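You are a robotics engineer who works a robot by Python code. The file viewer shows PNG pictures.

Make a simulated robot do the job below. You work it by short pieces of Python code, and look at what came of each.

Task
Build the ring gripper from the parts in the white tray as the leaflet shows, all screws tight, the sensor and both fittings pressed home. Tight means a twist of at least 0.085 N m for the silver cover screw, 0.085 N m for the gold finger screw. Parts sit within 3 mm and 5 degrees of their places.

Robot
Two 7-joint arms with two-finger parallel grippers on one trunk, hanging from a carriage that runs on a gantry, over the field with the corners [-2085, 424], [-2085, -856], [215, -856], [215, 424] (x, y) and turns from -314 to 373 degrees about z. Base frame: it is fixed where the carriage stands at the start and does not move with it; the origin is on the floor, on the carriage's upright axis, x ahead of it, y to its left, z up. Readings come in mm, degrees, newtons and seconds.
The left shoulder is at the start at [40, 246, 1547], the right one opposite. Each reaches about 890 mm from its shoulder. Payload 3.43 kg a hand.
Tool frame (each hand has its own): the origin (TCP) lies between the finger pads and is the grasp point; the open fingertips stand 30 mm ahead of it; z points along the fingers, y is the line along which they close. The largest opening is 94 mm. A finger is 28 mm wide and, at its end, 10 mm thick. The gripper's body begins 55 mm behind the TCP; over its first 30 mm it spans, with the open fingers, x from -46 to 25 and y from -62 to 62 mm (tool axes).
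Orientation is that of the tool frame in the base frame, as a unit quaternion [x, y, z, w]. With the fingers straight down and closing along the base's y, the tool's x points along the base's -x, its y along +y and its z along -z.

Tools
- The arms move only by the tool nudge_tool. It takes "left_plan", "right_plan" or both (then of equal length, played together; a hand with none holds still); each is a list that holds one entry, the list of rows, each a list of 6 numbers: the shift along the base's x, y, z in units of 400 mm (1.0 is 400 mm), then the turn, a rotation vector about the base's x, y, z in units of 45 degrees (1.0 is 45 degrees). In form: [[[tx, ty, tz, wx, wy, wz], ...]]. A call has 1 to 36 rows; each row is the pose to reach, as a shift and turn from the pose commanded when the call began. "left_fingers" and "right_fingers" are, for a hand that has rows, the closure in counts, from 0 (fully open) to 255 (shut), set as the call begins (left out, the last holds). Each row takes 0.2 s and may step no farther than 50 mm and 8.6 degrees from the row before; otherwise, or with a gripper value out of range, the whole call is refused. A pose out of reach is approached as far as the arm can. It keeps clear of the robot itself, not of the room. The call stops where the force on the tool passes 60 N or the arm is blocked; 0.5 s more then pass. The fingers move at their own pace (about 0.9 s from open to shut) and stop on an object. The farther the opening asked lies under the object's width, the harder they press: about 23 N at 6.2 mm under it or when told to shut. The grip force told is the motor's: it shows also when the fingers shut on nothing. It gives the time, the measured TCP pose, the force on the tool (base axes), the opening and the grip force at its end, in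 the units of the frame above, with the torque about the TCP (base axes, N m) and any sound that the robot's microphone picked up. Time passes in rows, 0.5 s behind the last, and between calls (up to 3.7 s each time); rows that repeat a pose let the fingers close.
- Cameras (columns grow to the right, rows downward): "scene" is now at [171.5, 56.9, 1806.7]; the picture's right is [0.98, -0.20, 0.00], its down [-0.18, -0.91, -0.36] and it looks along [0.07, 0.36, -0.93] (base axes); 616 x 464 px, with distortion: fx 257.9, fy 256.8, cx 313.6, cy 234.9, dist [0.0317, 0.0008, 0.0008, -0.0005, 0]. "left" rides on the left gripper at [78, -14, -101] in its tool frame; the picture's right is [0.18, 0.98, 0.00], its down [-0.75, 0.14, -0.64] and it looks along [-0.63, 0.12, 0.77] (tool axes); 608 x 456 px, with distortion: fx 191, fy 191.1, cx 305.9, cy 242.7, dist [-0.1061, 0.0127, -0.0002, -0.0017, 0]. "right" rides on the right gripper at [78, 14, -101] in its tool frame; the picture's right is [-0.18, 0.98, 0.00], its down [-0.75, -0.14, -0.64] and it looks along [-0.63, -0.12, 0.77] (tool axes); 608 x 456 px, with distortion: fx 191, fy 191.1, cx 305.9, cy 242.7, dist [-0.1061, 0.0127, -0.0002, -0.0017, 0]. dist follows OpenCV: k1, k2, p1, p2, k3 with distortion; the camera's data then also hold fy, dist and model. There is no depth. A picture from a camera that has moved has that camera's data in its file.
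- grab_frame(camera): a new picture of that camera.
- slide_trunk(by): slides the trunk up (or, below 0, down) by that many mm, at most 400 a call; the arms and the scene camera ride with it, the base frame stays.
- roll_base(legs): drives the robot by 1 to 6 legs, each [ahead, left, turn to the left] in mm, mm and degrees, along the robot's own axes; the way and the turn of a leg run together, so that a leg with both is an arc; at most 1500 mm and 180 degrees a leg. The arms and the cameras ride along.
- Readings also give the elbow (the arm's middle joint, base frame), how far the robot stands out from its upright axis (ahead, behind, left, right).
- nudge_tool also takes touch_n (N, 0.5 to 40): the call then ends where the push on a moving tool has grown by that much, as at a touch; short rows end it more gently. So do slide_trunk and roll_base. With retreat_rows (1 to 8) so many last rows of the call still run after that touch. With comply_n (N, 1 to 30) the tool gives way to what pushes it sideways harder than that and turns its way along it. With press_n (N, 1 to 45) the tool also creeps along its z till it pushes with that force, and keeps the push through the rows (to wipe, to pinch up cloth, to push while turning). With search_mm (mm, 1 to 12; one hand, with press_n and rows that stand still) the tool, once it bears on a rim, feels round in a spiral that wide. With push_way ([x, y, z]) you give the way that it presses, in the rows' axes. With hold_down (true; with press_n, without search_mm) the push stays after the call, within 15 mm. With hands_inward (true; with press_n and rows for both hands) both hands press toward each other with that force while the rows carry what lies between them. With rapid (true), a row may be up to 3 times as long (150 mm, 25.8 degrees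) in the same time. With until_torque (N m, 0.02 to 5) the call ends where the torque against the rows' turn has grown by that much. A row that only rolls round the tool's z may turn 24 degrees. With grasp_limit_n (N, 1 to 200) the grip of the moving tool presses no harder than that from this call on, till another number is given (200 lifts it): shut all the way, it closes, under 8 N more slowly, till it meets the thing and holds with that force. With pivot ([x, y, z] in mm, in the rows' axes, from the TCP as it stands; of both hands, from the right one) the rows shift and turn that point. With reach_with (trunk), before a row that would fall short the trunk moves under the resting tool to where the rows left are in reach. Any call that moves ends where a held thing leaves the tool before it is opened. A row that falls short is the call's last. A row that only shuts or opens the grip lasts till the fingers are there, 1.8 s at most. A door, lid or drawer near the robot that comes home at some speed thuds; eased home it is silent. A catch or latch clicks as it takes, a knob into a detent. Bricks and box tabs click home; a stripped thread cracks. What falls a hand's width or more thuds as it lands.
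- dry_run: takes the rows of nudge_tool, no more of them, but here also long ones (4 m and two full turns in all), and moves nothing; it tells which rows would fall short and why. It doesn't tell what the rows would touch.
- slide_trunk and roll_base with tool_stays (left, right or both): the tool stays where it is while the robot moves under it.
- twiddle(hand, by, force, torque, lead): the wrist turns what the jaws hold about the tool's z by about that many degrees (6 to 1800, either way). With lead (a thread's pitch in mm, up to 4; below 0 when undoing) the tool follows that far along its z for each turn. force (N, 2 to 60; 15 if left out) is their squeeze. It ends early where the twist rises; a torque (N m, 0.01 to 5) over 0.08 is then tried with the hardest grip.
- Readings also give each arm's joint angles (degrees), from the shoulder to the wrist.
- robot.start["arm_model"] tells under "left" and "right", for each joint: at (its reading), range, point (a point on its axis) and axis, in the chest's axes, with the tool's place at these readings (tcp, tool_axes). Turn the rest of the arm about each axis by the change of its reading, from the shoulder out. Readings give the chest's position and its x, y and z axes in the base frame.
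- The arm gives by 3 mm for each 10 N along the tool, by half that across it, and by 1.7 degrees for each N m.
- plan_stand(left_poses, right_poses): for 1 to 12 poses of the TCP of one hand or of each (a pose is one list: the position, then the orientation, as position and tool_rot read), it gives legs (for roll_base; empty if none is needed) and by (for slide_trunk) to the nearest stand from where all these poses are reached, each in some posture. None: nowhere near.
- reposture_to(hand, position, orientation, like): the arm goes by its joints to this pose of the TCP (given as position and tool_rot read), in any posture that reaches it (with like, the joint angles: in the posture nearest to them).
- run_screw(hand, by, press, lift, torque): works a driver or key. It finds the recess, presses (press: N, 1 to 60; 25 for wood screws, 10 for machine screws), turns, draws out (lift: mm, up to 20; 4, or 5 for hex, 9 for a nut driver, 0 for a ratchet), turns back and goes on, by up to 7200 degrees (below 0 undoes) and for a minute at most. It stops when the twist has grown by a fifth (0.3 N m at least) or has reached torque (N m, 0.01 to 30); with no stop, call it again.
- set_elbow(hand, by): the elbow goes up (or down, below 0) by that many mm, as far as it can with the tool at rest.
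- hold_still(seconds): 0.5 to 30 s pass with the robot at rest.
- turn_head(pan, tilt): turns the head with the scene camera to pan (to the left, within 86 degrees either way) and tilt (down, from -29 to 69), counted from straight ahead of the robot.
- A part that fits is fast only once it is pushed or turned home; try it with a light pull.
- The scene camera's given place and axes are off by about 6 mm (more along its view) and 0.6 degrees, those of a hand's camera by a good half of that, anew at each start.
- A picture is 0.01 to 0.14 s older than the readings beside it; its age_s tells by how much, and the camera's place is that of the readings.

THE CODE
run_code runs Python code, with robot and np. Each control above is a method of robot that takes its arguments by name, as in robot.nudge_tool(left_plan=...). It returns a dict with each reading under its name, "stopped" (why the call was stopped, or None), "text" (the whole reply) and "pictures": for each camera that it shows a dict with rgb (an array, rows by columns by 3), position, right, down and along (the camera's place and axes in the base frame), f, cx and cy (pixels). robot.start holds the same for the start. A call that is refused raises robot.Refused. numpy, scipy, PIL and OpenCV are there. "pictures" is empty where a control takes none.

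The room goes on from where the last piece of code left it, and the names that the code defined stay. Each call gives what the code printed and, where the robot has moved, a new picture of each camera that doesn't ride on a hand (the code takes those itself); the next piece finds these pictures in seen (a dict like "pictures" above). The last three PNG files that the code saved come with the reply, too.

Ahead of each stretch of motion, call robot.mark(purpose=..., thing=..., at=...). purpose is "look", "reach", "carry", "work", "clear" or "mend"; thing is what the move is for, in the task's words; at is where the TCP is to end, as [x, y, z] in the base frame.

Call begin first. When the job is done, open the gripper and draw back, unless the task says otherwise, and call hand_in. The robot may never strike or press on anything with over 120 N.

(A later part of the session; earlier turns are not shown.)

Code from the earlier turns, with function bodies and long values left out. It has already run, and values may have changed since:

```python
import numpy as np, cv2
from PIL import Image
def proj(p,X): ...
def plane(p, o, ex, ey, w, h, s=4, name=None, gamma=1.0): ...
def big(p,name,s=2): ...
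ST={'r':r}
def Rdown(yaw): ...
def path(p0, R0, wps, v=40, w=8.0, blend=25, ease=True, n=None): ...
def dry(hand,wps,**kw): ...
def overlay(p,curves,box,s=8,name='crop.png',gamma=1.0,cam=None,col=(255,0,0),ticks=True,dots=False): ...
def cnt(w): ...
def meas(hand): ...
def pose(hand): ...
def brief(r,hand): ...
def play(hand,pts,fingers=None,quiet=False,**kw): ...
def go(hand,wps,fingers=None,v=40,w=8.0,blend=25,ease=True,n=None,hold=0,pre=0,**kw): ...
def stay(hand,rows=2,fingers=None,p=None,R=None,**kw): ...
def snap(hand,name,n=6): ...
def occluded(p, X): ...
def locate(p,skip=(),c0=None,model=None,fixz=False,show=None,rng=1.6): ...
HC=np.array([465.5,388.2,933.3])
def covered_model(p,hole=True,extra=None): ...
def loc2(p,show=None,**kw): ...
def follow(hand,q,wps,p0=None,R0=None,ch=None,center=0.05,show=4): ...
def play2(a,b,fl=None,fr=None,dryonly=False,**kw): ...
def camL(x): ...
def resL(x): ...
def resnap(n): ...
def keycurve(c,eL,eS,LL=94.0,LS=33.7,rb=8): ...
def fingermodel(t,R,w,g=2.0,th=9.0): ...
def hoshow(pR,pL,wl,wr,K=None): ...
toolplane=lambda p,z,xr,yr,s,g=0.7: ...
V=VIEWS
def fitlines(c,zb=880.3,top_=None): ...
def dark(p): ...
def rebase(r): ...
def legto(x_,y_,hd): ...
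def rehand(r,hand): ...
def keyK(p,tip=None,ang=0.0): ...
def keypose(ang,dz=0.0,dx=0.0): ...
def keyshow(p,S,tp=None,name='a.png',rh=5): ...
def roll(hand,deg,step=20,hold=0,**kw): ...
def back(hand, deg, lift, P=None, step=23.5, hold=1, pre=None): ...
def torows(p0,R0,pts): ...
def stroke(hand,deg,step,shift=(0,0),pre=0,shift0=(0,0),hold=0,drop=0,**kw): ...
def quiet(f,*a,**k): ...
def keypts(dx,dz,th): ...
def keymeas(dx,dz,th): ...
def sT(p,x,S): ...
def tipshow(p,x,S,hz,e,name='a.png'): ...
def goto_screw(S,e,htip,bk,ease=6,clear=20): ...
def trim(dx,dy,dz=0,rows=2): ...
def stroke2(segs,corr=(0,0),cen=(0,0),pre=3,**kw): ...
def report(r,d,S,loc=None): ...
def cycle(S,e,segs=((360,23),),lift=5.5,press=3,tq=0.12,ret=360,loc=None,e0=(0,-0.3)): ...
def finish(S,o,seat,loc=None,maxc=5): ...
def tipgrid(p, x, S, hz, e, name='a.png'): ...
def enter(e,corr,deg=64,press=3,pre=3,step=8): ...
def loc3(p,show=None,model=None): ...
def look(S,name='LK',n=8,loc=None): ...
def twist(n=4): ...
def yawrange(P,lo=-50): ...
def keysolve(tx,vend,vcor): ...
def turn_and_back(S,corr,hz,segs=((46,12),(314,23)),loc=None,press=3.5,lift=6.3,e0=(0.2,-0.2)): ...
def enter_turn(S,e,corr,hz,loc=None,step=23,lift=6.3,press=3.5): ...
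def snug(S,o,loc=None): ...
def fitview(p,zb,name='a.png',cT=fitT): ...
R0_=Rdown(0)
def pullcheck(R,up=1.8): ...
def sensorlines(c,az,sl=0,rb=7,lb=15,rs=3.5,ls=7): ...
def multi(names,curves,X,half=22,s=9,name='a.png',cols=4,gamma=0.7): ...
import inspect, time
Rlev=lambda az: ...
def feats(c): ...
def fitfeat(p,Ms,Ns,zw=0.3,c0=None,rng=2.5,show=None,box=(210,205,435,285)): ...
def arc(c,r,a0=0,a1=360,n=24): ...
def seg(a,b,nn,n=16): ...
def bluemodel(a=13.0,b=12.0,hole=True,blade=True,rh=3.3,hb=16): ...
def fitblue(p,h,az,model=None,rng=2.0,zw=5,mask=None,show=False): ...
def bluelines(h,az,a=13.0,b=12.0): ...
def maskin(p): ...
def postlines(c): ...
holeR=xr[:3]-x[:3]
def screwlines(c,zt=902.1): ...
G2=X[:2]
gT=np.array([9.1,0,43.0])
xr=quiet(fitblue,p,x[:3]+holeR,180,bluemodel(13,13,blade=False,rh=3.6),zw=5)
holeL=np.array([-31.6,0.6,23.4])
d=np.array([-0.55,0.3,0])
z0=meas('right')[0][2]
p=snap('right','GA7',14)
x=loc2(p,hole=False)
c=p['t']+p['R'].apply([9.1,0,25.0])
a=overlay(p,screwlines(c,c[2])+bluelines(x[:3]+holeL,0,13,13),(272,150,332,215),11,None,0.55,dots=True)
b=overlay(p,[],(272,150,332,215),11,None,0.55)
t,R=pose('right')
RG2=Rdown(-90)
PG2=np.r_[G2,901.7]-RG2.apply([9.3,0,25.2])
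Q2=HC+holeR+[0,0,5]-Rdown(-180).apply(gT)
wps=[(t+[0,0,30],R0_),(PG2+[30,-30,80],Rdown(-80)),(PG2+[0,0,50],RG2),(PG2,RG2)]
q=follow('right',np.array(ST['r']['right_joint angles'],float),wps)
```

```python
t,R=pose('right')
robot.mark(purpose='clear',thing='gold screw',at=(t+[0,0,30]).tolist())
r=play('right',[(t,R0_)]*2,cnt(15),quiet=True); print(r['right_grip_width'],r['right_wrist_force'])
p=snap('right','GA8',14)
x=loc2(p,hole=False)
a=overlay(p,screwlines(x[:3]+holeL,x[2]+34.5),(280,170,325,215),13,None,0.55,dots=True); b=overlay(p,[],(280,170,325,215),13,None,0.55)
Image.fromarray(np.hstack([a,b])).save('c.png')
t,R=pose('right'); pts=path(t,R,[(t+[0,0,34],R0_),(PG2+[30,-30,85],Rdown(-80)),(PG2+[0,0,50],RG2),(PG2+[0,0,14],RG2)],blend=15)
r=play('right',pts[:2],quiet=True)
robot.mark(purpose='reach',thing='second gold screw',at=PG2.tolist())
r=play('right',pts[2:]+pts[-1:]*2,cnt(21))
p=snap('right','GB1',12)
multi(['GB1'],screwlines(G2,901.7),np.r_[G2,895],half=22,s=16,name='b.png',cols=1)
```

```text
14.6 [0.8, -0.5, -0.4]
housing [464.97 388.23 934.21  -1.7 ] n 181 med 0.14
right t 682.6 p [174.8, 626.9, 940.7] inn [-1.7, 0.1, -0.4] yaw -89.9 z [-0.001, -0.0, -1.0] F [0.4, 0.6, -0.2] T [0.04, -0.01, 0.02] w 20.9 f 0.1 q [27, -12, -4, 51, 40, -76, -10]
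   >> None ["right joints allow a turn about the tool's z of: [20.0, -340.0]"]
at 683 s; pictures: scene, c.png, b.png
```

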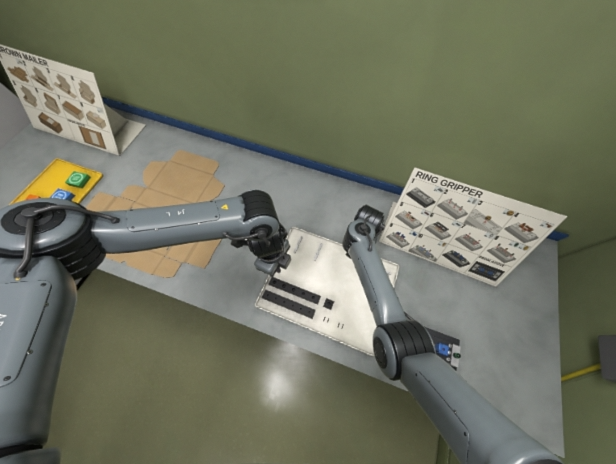

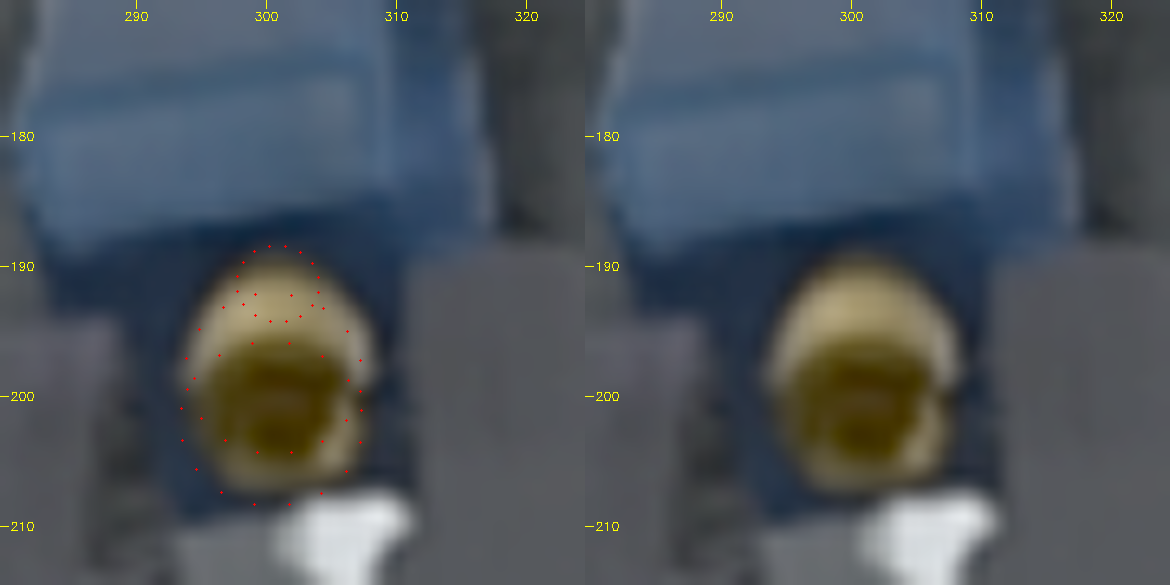

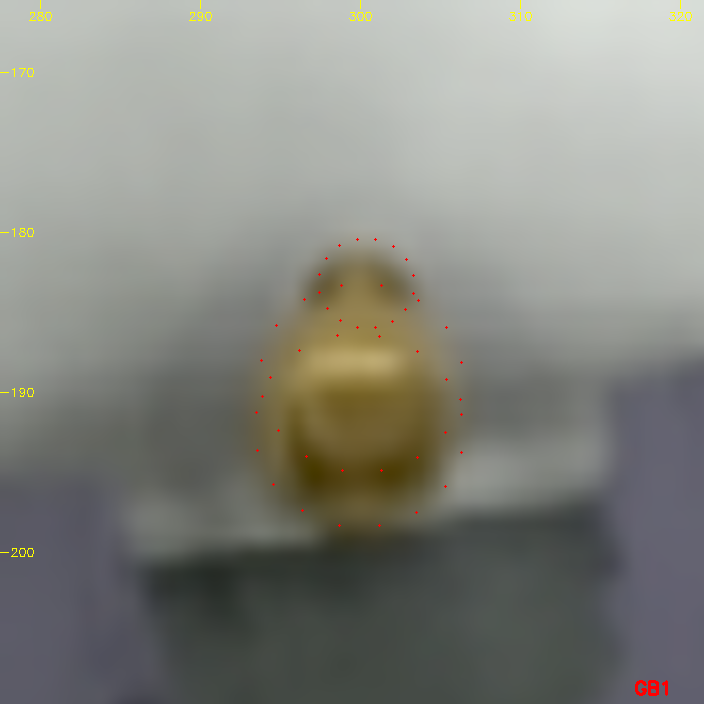

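```python
r=go('right',[(np.array([175.6,627.6,926.9]),RG2)],v=8,hold=1)
p=snap('right','GB2',12)
c=p['t']+p['R'].apply([9.3,0,25.2])
multi(['GB2'],screwlines(c,901.7),np.r_[G2,895],half=22,s=16,name='b.png',cols=1)
```

```text
right t 683.8 p [175.9, 627.8, 926.7] inn [1.0, 0.5, -0.6] yaw -90.0 z [-0.001, 0.0, -1.0] F [0.5, -0.2, 0.4] T [-0.02, 0.01, -0.02] w 20.9 f 0.0 q [28, -12, -1, 48, 37, -73, -9]
   >> None ["right joints allow a turn about the tool's z of: [30.0, -340.0]"]
at 684 s; pictures: scene, b.png
```

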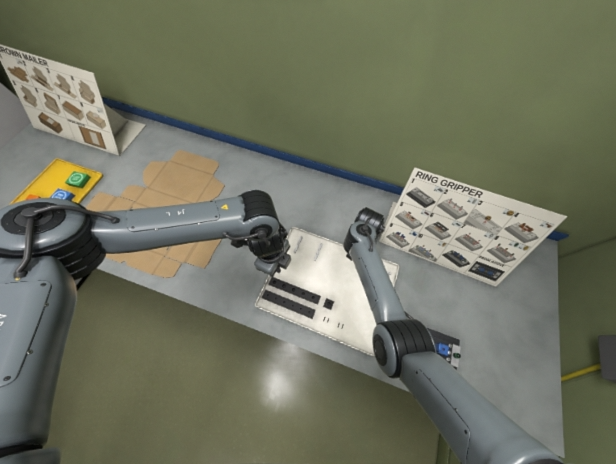

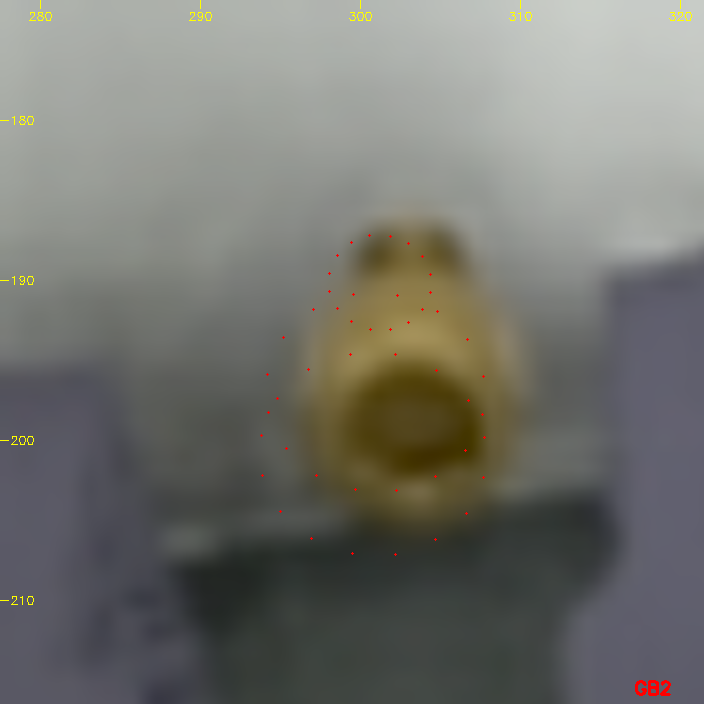

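```python
t,R=pose('right')
r=play('right',[(t+[-1.4,-0.7,0],RG2)],quiet=True)
p=snap('right','GB3',12)
c=p['t']+p['R'].apply([9.3,0,25.2])
multi(['GB3'],screwlines(c,901.7),np.r_[G2,895],half=22,s=16,name='b.png',cols=1)
```

```text
at 684 s; pictures: scene, b.png
```

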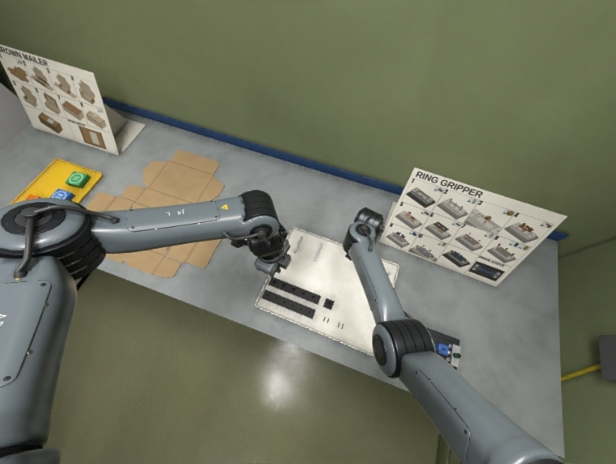

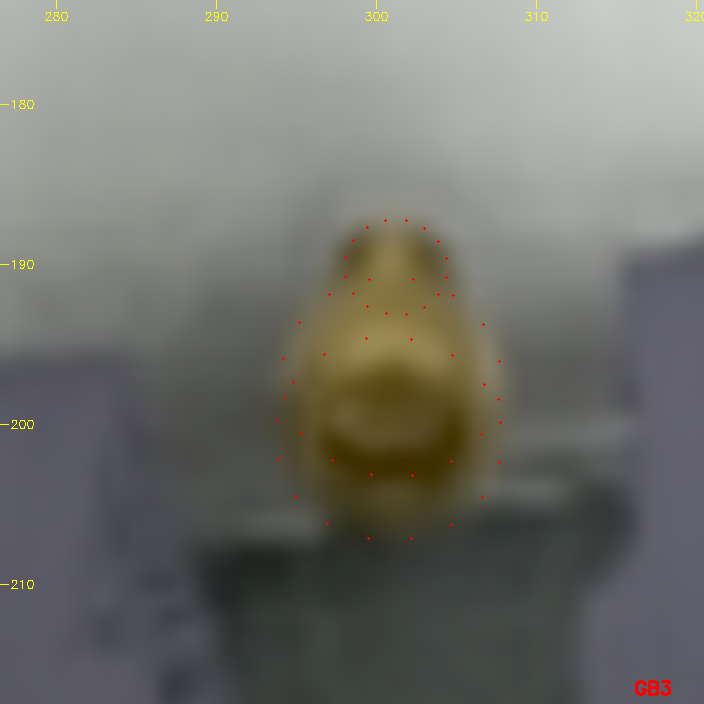

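```python
r=stay('right',3,255)
p=snap('right','GB4',12)
c=p['t']+p['R'].apply([9.3,0,25.2])
multi(['GB4'],screwlines(c,c[2]),c,half=22,s=16,name='c.png',cols=1,gamma=0.6)
assert 7.5<r['right_grip_width']<10
t,R=pose('right'); gT=np.array([9.3,0,43.0]); RG3=Rdown(-179.95); holeR=np.array([32.3,0.5,23.4])
Q2=HC+holeR+[0,0,5.5]-RG3.apply(gT)
robot.mark(purpose='carry',thing='second gold screw',at=(Q2-[0,0,12]).tolist())
wps=[(t+[0,-5,85],RG2),(Q2+[0,12,28],RG3),(Q2,RG3)]
dry('right',wps)
r=go('right',wps,blend=20,hold=3)
p=snap('right','GB5',14); big(p,'a.png')
x=loc2(p,hole=False)
c=p['t']+p['R'].apply([9.3,0,25.0])
print('tip rel hole',p['t']+p['R'].apply(gT)-x[:3]-holeR)
a=overlay(p,screwlines(c,c[2])+bluelines(x[:3]+holeR,180,13,13),(272,150,332,215),11,None,0.55,dots=True); b=overlay(p,[],(272,150,332,215),11,None,0.55)
Image.fromarray(np.hstack([a,b])).save('b.png')
```

```text
right t 685.5 p [175.0, 627.3, 926.6] inn [0.8, 0.4, -0.2] yaw -90.1 z [-0.001, 0.0, -1.0] F [0.2, 0.9, 0.4] T [-0.02, 0.02, 0.01] w 8.8 f 23.3 q [28, -13, -1, 48, 37, -73, -9]
   >> None ["right joints allow a turn about the tool's z of: [30.0, -340.0]"]
16 rows: every row is in reach
right t 689.4 p [507.0, 388.9, 1005.1] inn [-0.2, 0.4, -0.2] yaw -179.9 z [0.002, 0.001, -1.0] F [0.6, 0.3, 0.3] T [-0.01, 0.0, 0.01] w 8.8 f 23.0 q [-27, 3, 11, 120, 65, -98, 36]
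   >> None ["right joints allow a turn about the tool's z of: [140.0, -120.0]"]
housing [466.02 388.34 934.06  -1.7 ] n 187 med 0.14
tip rel hole [-0.58  0.09  4.61]
at 689 s; pictures: scene, c.png, a.png, b.png
```

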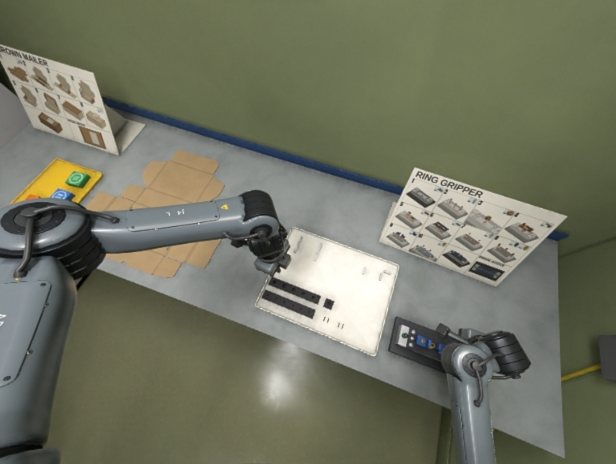

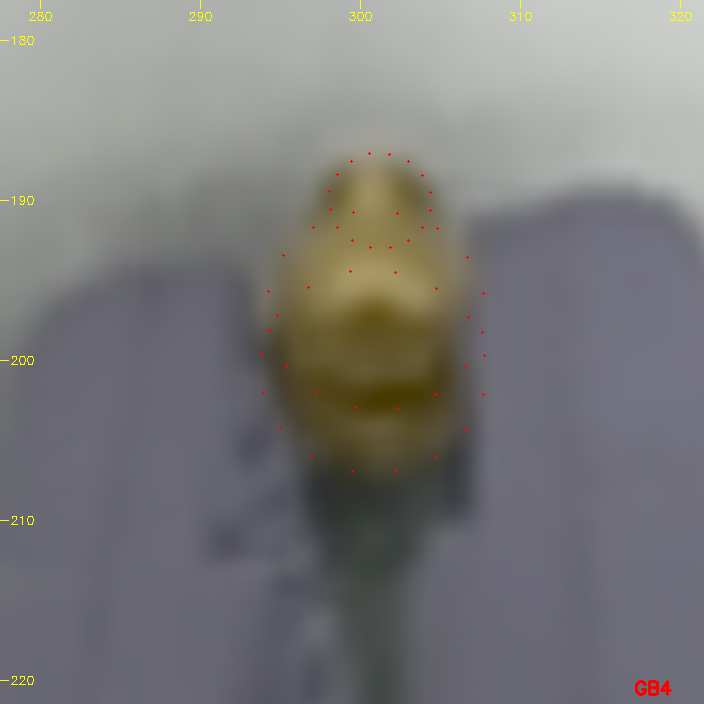

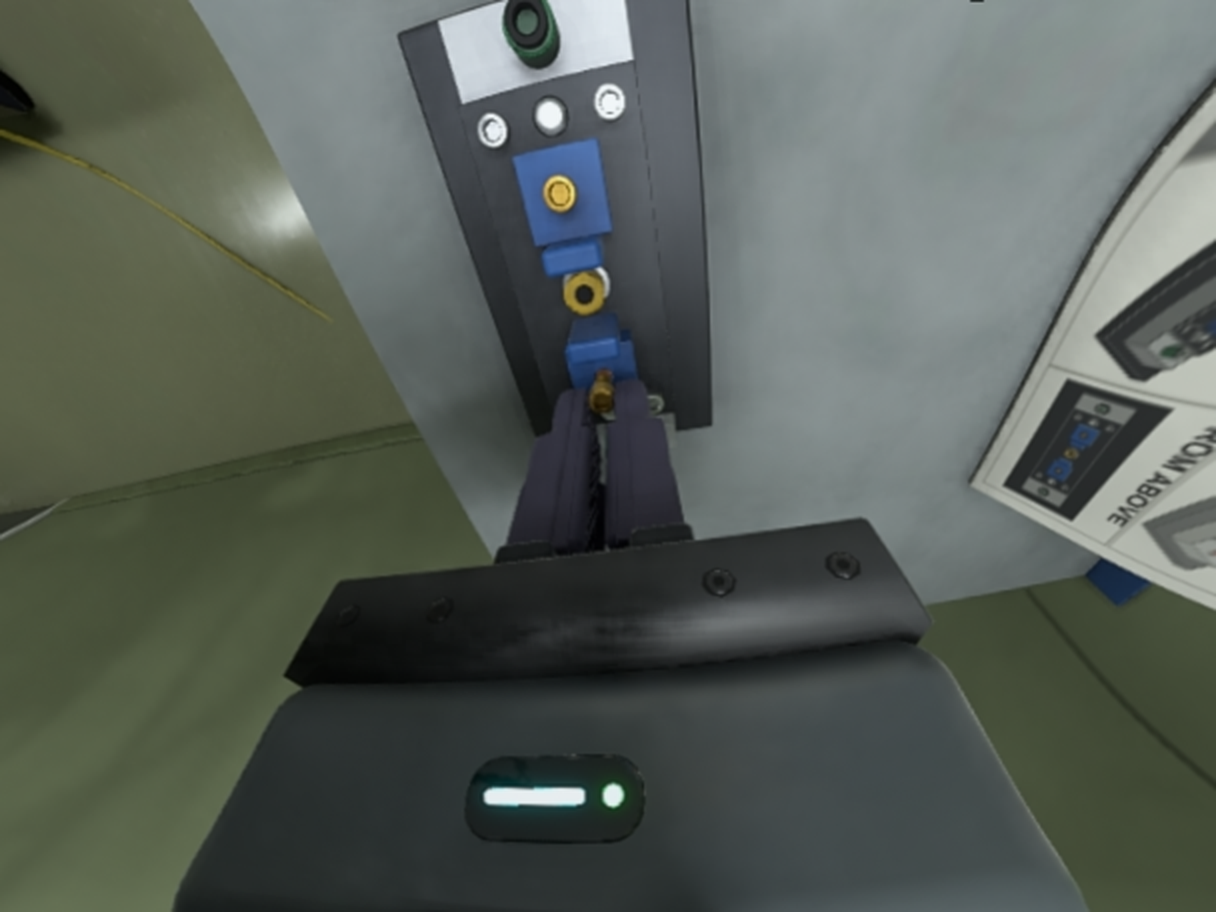

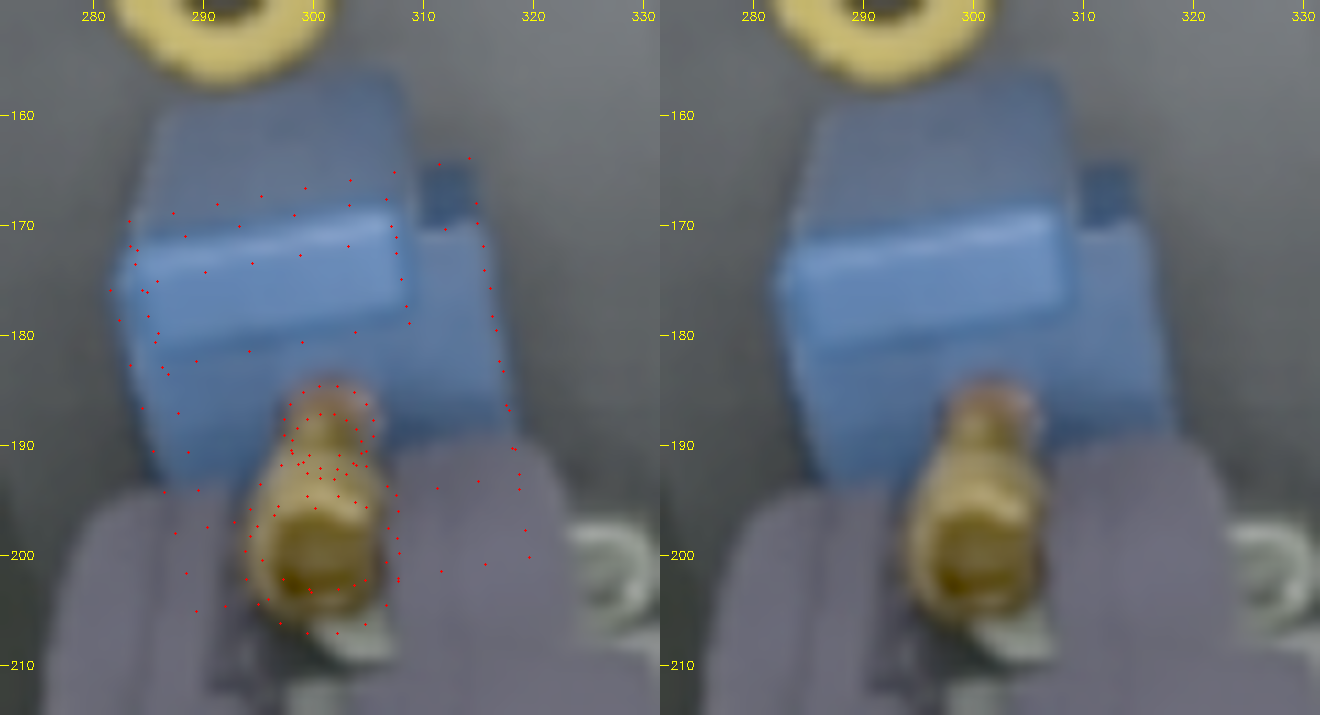

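```python
t,R=pose('right')
r=play('right',[(t+[0.3,0.2,-2.4],RG3),(t+[0.3,0.2,-3.4],RG3)])
p=snap('right','GB6',14)
x=loc2(p,hole=False)
c=p['t']+p['R'].apply([9.3,0,25.0])
print('tip rel hole',p['t']+p['R'].apply(gT)-x[:3]-holeR)
a=overlay(p,screwlines(c,c[2])+bluelines(x[:3]+holeR,180,13,13),(272,150,332,215),11,None,0.55,dots=True); b=overlay(p,[],(272,150,332,215),11,None,0.55)
Image.fromarray(np.hstack([a,b])).save('b.png')
```

```text
right t 690.1 p [507.3, 389.3, 1001.6] inn [-0.0, 0.6, -0.4] yaw -179.9 z [0.001, 0.0, -1.0] F [-0.6, 0.4, 0.1] T [-0.03, 0.05, 0.01] w 8.8 f 22.9 q [-27, 2, 12, 119, 65, -98, 35]
   >> None ["right joints allow a turn about the tool's z of: [140.0, -120.0]"]
housing [465.49 388.54 933.49  -2.53] n 183 med 0.16
tip rel hole [0.22 0.29 1.65]
at 690 s; pictures: scene, b.png
```

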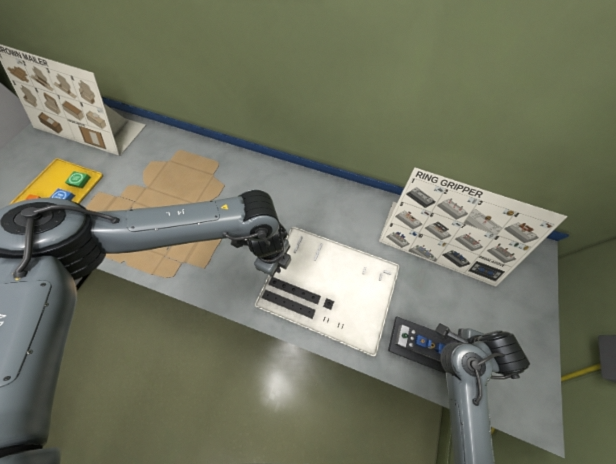

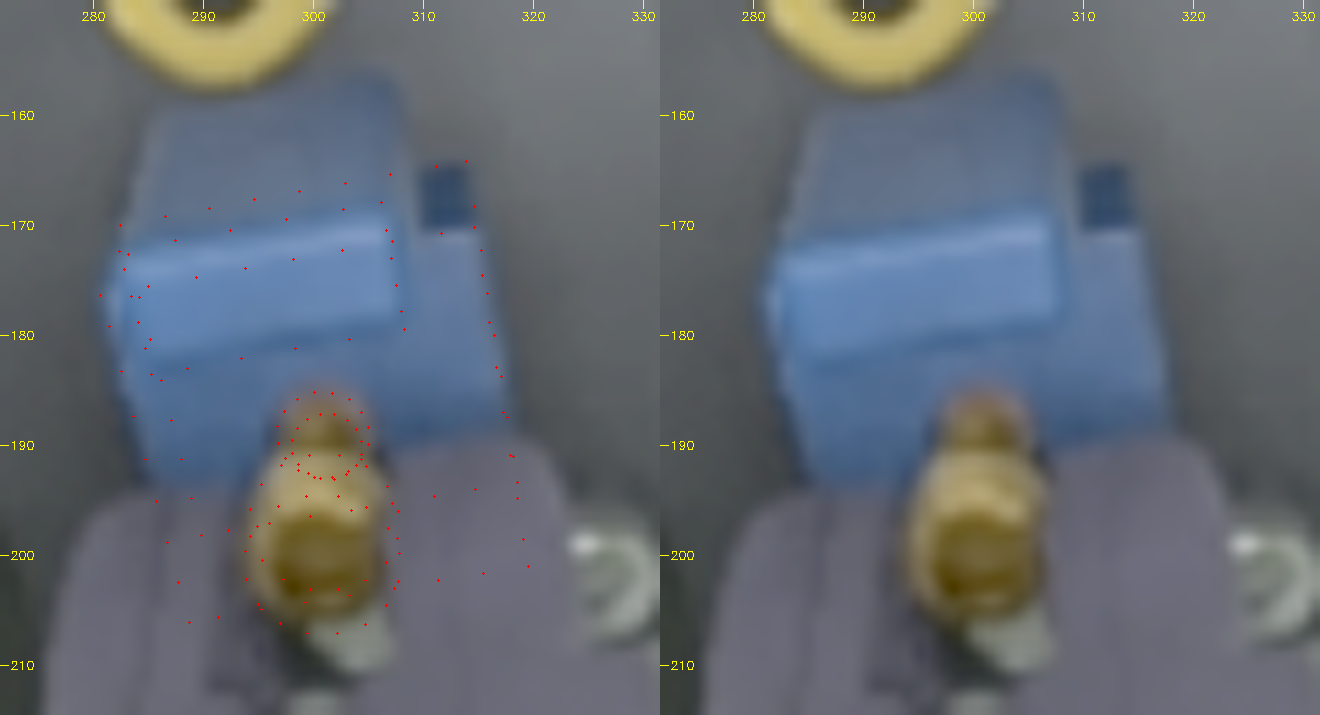

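```python
t,R=pose('right'); d=np.array([-0.15,-0.15,0]); z0=meas('right')[0][2]
r=play('right',[(t+d-[0,0,z],RG3) for z in (1,2.5,4.2,6,7.4,8.5,9.5,10.5,11.3)],touch_n=2.5)
print('down',z0-meas('right')[0][2])
p=snap('right','GB7',14)
x=loc2(p,hole=False)
c=p['t']+p['R'].apply([9.3,0,25.0])
print('tip rel hole',p['t']+p['R'].apply(gT)-x[:3]-holeR)
a=overlay(p,screwlines(c,c[2])+bluelines(x[:3]+holeR,180,13,13),(272,150,332,215),11,None,0.55,dots=True); b=overlay(p,[],(272,150,332,215),11,None,0.55)
Image.fromarray(np.hstack([a,b])).save('b.png')
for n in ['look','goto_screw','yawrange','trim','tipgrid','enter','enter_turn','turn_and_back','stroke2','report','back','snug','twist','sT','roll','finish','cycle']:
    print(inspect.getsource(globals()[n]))
```

```text
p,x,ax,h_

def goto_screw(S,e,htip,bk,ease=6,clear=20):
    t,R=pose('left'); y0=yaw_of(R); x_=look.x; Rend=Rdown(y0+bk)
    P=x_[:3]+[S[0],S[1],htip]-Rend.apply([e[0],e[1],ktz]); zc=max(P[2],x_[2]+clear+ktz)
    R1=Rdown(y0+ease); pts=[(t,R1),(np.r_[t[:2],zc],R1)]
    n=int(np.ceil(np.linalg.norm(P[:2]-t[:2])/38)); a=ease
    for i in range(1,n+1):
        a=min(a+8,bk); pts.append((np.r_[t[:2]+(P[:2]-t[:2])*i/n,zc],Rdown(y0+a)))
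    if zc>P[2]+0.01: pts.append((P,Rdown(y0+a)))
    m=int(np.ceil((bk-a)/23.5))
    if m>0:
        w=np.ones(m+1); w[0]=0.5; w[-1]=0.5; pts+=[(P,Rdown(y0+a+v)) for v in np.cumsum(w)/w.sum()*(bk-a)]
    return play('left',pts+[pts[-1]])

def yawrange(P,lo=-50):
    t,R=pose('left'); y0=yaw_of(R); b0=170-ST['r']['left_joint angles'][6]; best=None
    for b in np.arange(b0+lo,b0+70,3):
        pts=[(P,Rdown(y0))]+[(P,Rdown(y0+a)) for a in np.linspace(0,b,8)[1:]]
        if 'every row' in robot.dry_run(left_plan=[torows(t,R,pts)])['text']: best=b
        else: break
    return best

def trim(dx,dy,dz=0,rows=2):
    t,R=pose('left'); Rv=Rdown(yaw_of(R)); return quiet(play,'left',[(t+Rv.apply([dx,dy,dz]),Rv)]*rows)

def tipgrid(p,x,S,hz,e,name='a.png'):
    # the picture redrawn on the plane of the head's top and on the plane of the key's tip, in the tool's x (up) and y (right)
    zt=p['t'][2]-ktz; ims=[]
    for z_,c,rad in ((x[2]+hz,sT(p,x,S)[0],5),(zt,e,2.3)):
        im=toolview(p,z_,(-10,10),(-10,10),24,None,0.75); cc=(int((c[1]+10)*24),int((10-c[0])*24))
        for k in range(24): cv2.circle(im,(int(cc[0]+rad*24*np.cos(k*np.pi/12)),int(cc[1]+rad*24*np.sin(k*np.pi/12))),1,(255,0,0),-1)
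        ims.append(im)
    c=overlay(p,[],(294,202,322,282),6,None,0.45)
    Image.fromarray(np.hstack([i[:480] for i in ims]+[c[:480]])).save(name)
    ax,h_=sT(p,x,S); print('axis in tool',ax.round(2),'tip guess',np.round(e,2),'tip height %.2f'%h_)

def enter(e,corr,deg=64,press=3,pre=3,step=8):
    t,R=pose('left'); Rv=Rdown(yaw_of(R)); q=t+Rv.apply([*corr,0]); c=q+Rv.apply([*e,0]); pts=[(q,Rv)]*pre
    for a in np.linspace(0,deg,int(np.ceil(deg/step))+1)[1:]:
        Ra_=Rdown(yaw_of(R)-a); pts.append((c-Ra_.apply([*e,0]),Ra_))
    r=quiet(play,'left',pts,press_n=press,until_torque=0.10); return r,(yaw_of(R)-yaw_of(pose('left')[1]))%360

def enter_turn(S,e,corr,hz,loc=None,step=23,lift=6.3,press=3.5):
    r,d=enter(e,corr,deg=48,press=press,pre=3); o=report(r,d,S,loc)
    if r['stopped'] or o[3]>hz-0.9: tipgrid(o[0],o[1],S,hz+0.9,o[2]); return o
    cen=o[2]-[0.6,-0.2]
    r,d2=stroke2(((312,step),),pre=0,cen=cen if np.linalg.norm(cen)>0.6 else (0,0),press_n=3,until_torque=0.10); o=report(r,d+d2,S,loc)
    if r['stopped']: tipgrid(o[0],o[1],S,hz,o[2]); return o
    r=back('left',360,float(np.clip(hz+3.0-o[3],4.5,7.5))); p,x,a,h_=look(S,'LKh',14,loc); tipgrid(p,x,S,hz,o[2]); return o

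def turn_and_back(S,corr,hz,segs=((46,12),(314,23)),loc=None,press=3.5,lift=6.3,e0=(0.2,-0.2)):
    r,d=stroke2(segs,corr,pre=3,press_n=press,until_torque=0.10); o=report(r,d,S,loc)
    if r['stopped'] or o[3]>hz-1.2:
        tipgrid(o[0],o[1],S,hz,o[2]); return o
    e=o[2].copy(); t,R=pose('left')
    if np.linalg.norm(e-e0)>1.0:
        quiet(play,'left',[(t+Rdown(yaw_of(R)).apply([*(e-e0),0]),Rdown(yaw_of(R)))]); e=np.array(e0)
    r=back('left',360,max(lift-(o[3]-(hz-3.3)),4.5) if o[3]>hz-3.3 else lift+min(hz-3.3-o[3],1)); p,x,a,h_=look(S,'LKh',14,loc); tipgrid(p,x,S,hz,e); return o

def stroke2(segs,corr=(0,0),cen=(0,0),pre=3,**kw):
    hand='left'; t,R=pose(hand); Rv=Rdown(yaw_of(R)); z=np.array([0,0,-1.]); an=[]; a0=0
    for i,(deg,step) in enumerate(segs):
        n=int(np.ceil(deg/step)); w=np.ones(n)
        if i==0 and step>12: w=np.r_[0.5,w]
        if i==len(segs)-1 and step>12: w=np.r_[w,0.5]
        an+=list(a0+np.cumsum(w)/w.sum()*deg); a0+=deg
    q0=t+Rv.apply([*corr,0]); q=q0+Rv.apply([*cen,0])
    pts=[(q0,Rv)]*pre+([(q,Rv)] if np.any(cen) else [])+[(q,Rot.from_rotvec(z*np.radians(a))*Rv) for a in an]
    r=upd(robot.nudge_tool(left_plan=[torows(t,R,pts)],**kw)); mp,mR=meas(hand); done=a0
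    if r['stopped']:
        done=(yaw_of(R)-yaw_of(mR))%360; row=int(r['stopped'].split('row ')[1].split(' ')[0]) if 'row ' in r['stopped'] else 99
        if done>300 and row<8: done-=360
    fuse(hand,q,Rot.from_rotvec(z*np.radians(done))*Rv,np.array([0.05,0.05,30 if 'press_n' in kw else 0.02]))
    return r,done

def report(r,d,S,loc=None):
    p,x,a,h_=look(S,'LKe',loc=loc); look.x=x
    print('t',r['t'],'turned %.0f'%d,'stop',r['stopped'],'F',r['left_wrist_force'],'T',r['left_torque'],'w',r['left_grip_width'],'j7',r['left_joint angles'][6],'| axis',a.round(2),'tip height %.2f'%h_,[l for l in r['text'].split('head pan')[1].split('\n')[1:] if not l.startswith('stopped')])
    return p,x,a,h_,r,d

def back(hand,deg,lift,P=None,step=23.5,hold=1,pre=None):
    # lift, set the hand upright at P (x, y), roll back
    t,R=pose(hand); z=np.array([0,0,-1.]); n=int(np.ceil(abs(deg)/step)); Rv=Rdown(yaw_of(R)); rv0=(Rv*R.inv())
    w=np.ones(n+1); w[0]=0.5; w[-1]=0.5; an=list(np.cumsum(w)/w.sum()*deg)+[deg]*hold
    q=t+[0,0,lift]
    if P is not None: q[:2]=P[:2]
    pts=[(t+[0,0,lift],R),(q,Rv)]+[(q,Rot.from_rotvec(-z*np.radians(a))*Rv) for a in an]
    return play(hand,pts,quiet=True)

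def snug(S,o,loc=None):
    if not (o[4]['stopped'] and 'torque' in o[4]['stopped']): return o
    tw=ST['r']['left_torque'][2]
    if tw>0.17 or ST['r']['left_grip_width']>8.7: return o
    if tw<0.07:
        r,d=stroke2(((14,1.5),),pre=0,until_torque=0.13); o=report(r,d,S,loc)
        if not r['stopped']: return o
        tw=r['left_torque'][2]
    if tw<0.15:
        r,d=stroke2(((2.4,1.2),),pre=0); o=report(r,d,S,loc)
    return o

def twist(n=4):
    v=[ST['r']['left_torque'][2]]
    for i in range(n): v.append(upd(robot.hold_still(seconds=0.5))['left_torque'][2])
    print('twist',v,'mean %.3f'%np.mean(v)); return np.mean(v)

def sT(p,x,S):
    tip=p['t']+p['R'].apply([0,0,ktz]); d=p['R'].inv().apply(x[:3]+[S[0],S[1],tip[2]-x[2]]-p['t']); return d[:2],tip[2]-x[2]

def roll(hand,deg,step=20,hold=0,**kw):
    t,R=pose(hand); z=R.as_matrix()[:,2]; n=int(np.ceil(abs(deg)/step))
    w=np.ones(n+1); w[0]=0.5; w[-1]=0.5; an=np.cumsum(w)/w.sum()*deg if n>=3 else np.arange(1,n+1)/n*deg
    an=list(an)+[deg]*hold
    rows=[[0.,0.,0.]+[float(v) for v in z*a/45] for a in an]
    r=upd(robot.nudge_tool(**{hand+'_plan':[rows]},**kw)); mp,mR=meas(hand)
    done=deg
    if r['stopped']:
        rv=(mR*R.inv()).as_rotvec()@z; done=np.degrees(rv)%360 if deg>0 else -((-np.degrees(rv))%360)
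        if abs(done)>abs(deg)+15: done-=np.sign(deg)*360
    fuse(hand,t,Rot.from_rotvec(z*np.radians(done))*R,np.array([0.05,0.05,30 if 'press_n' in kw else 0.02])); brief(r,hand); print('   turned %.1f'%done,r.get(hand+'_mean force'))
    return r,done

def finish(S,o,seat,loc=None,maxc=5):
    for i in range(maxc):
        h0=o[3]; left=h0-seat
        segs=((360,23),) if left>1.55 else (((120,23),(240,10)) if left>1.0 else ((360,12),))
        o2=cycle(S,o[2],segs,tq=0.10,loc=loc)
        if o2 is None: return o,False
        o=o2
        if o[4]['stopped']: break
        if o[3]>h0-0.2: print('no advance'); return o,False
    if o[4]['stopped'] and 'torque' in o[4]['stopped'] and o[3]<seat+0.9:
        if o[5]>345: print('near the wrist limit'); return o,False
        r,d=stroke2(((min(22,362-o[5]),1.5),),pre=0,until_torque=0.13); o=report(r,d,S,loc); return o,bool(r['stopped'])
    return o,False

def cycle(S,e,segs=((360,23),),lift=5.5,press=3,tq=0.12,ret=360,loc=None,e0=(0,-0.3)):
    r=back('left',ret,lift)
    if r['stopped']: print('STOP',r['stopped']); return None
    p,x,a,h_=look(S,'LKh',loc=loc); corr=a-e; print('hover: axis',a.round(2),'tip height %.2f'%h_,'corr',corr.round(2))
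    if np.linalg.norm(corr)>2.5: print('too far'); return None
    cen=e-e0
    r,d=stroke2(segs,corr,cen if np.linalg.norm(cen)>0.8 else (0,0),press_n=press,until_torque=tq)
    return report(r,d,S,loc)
at 692 s; pictures: scene, b.png
```

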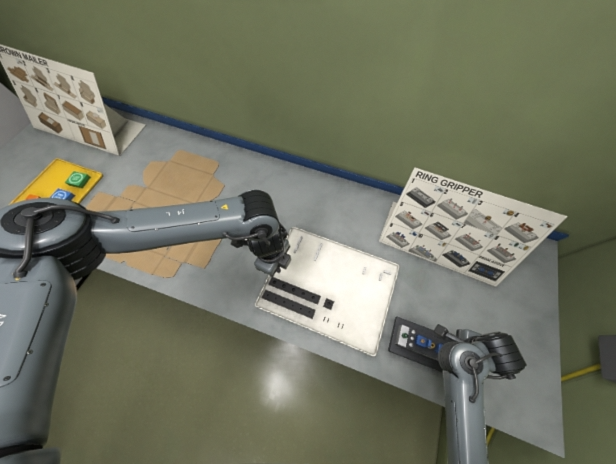

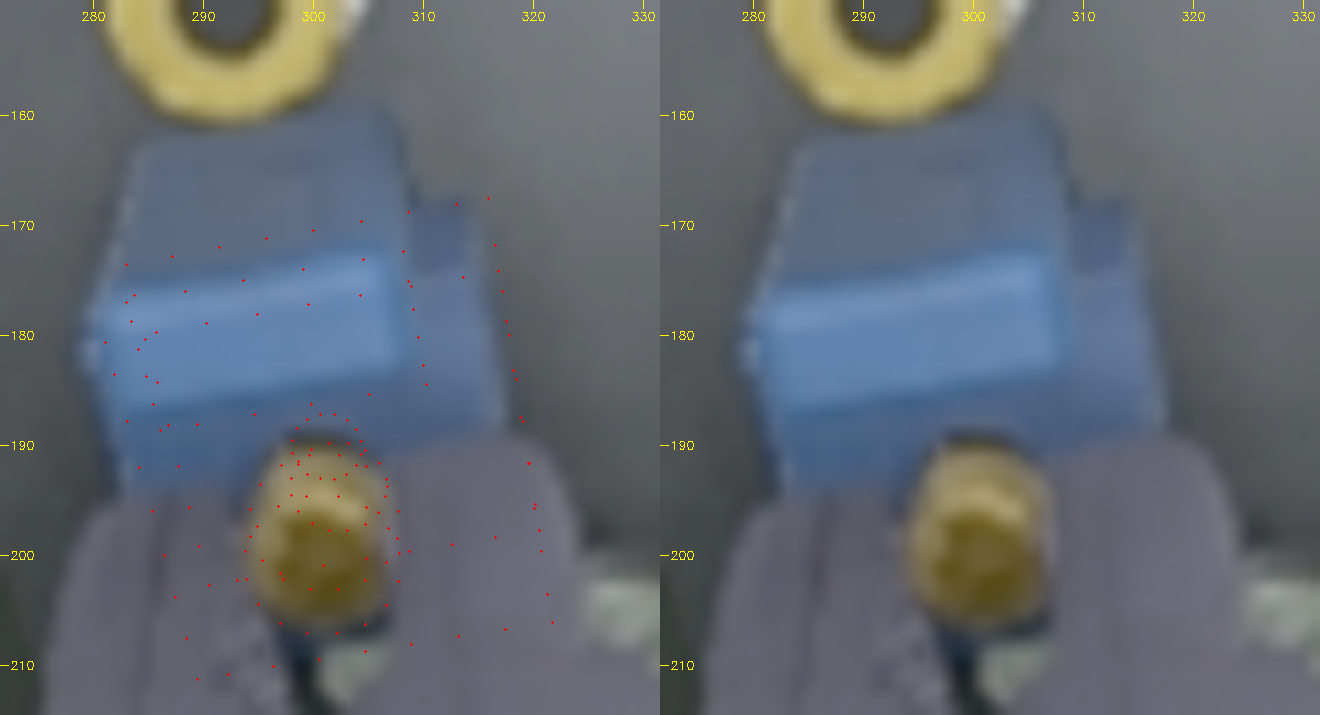

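```python
brief(ST['r'],'right'); print('down',z0-meas('right')[0][2],'tip rel hole',p['t']+p['R'].apply(gT)-x[:3]-holeR,x)
brief(ST['r'],'left')
```

```text
right t 692.1 p [506.9, 388.8, 993.3] inn [-0.7, -1.2, 0.0] yaw -179.9 z [0.001, 0.0, -1.0] F [0.3, 0.1, 0.1] T [0.0, 0.0, 0.02] w 8.8 f 23.4 q [-26, 0, 13, 118, 65, -96, 33]
   >> stopped in row 8 (right hand): the force on the tool changed by as much as was asked; the commanded pose now lies on the row's line, as far along as the tool got ["right joints allow a turn about the tool's z of: [140.0, -100.0]", "stopped in row 8 (right hand): the force on the tool changed by as much as was asked; the commanded pose now lies on the row's line, as far along as the tool got"]
down 8.052927403589365 tip rel hole [ 0.03 -0.9  -6.81] [465.37 389.24 933.67  -3.43]
left t 692.1 p [-31.4, 428.8, 1074.9] inn [0.0, 0.0, -0.4] yaw 173.6 z [0.001, 0.001, -1.0] F [0.4, 0.6, -0.4] T [0.0, 0.0, 0.02] w 8.0 f 23.0 q [79, 24, -106, 96, -70, -12, 45]
   >> stopped in row 8 (right hand): the force on the tool changed by as much as was asked; the commanded pose now lies on the row's line, as far along as the tool got ["right joints allow a turn about the tool's z of: [140.0, -100.0]", "stopped in row 8 (right hand): the force on the tool changed by as much as was asked; the commanded pose now lies on the row's line, as far along as the tool got"]
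at 692 s; pictures: none, as the robot has not moved
```

```python
t,R=pose('right')
PK=np.array([505.,375.,1075.])
robot.mark(purpose='clear',thing='second gold screw',at=PK.tolist())
r=play('right',[(t,RG3)]*2,cnt(15),quiet=True); print(r['right_grip_width'],r['right_wrist_force'])
p=snap('right','GB8',14)
t,R=pose('right')
wps=[(t+[0,0,35],RG3),(PK,RG3)]; dry('right',wps)
r=go('right',wps,blend=12)
def boxhit(p,X,c):
    # is the line of sight to X cut by a finger, the sensor or a fitting?
    o=p['position']-c; Q=X-c; out=np.zeros(len(X),bool)
    for z in np.arange(2,41,2.):
        f=(z-o[2])/(Q[:,2]-o[2]); S_=o+(Q-o)*f[:,None]; ax_,ay_=np.abs(S_[:,0]),np.abs(S_[:,1]); up=z>Q[:,2]+0.5
        if 8<z<25: out|=up&(ax_>17)&(ax_<47.5)&(ay_<15)
        if z>8: out|=up&(ax_>9)&(ax_<21)&(ay_<11)
        if z<37: out|=up&(np.hypot(ax_-32,ay_)<7)
        if z<20: out|=up&(np.hypot(ax_-76,ay_)<9)
        if z<13: out|=up&(np.hypot(ax_-54.2,ay_-18.5)<6.5)
    return out
def asm_model(p):
    M,N,G=covered_model(p,hole=False); k=~boxhit(p,M+HC,HC); return M[k],N[k],G[k]
p=snap('right','GB9',14); big(p,'a.png')
for n in ['GB5','GB8','GB9','GA8']:
    q=V[n]; xq=locate(q,model=asm_model(q),rng=2.0); V[n]['x']=xq
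ims=[]
for n,sx in [('GB5',-1),('GB9',-1),('GB8',1),('GB9',1)]:
    q=V[n]; xq=q['x']; im=plane(q,xq[:3]+[sx*32-10,10,34.5],[1,0,0],[0,-1,0],20,20,16,None,0.7).copy()
    for a_ in range(-8,9,2):
        for b_ in range(-8,9,2): cv2.circle(im,(160+16*a_,160-16*b_),2 if a_==b_==0 else 1,(255,0,0),-1)
    ims.append(im)
Image.fromarray(np.hstack(ims)).save('b.png')
```

```text
14.8 [0.2, -0.3, -0.3]
4 rows: every row is in reach
right t 694.3 p [505.2, 374.6, 1075.0] inn [1.0, -1.6, 0.0] yaw -180.0 z [-0.0, -0.0, -1.0] F [0.0, -0.5, -0.6] T [-0.02, -0.02, -0.01] w 14.8 f 0.1 q [-35, 14, 8, 134, 61, -108, 52]
   >> None ["right joints allow a turn about the tool's z of: [120.0, -40.0]"]
housing [466.02 388.34 934.06  -1.7 ] n 187 med 0.14
housing [465.55 388.9  933.57   2.14] n 174 med 0.13
housing [464.88 389.99 932.83   2.42] n 272 med 0.16
housing [464.97 388.23 934.21  -1.7 ] n 181 med 0.14
at 694 s; pictures: scene, a.png, b.png
```

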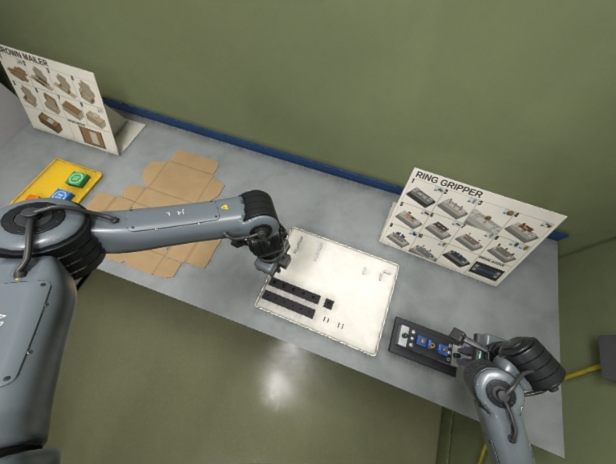

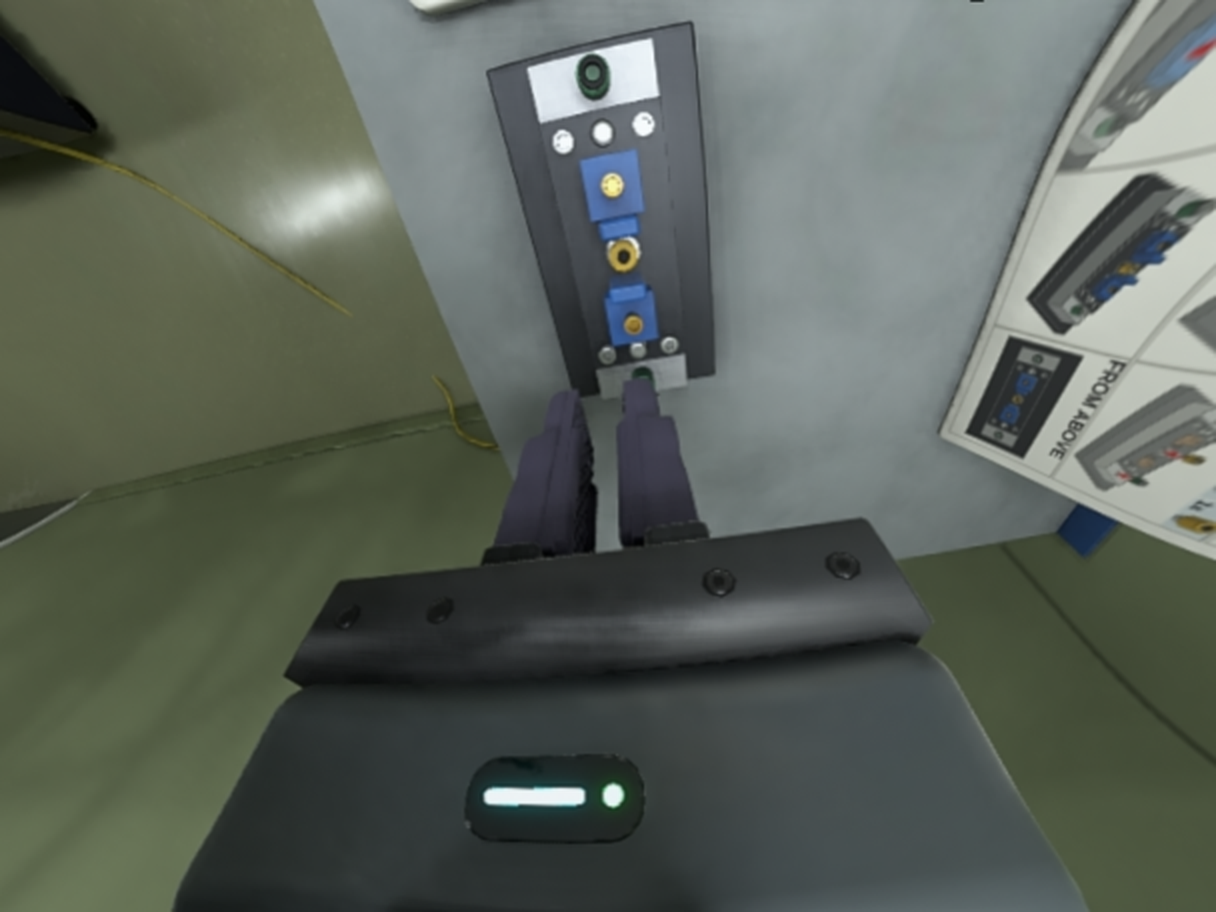

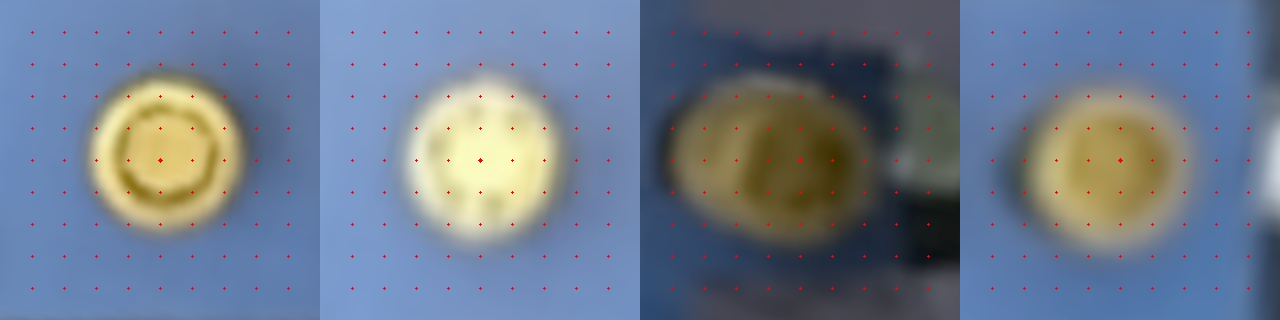

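```python
SL=np.array([-31.7,0.2]); SR=np.array([31.8,-0.3])
robot.mark(purpose='reach',thing='gold screw (with the hex key)',at=(HC+[SL[0],SL[1],110.]).tolist())
print(ST['r']['robot x, y, heading'],ST['r']['left_elbow'],ST['r']['right_elbow'])
r=robot.roll_base(legs=[[0,0,-71.4]]); rebase(r); print(r['stopped'])
p=snap('left','LG0',14); big(p,'a.png')
x=locate(p,model=asm_model(p),rng=4.0); x=locate(p,model=asm_model(p),rng=1.5,c0=x[:3])
X=asm_model(p)[0]+x[:3]; uv=proj(p,X); lo=np.maximum(uv.min(0)-10,0);hi=np.minimum(uv.max(0)+10,[608,300])
overlay(p,[q for q in X[~occluded(p,X)]]+screwlines(x[:3]+[*SL,0],x[2]+34.5)[:1]+screwlines(x[:3]+[*SR,0],x[2]+34.5)[:1],(*lo,*hi),max(2,int(1100/max(hi-lo))),'b.png',0.7);
```

```text
[214.7, 54.9, 109.4] [-241.9, 267.7, 1442.6] [568.9, 53.2, 1226.9]
left t 697.8 p [484.2, 410.6, 1074.4] inn [0.0, 0.0, -0.4] yaw 102.9 z [0.002, 0.0, -1.0] F [-1.0, 0.6, -0.3] T [-0.03, -0.02, -0.02] w 8.0 f 22.9 q [79, 24, -106, 96, -70, -12, 45]
right t 697.8 p [610.8, -115.5, 1075.2] inn [1.0, -1.6, 0.0] yaw 109.2 z [-0.001, 0.002, -1.0] F [-0.2, 0.0, -0.5] T [0.03, -0.02, 0.01] w 14.8 f 0.0 q [-35, 14, 8, 134, 61, -108, 52]
[210.2, 54.1, 38.7] [212.8, 55.5, 1511.2]
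None
housing [464.26 389.15 931.26   3.7 ] n 175 med 0.16
housing [464.26 389.15 931.26   3.7 ] n 175 med 0.16
at 698 s; pictures: scene, a.png, b.png
```

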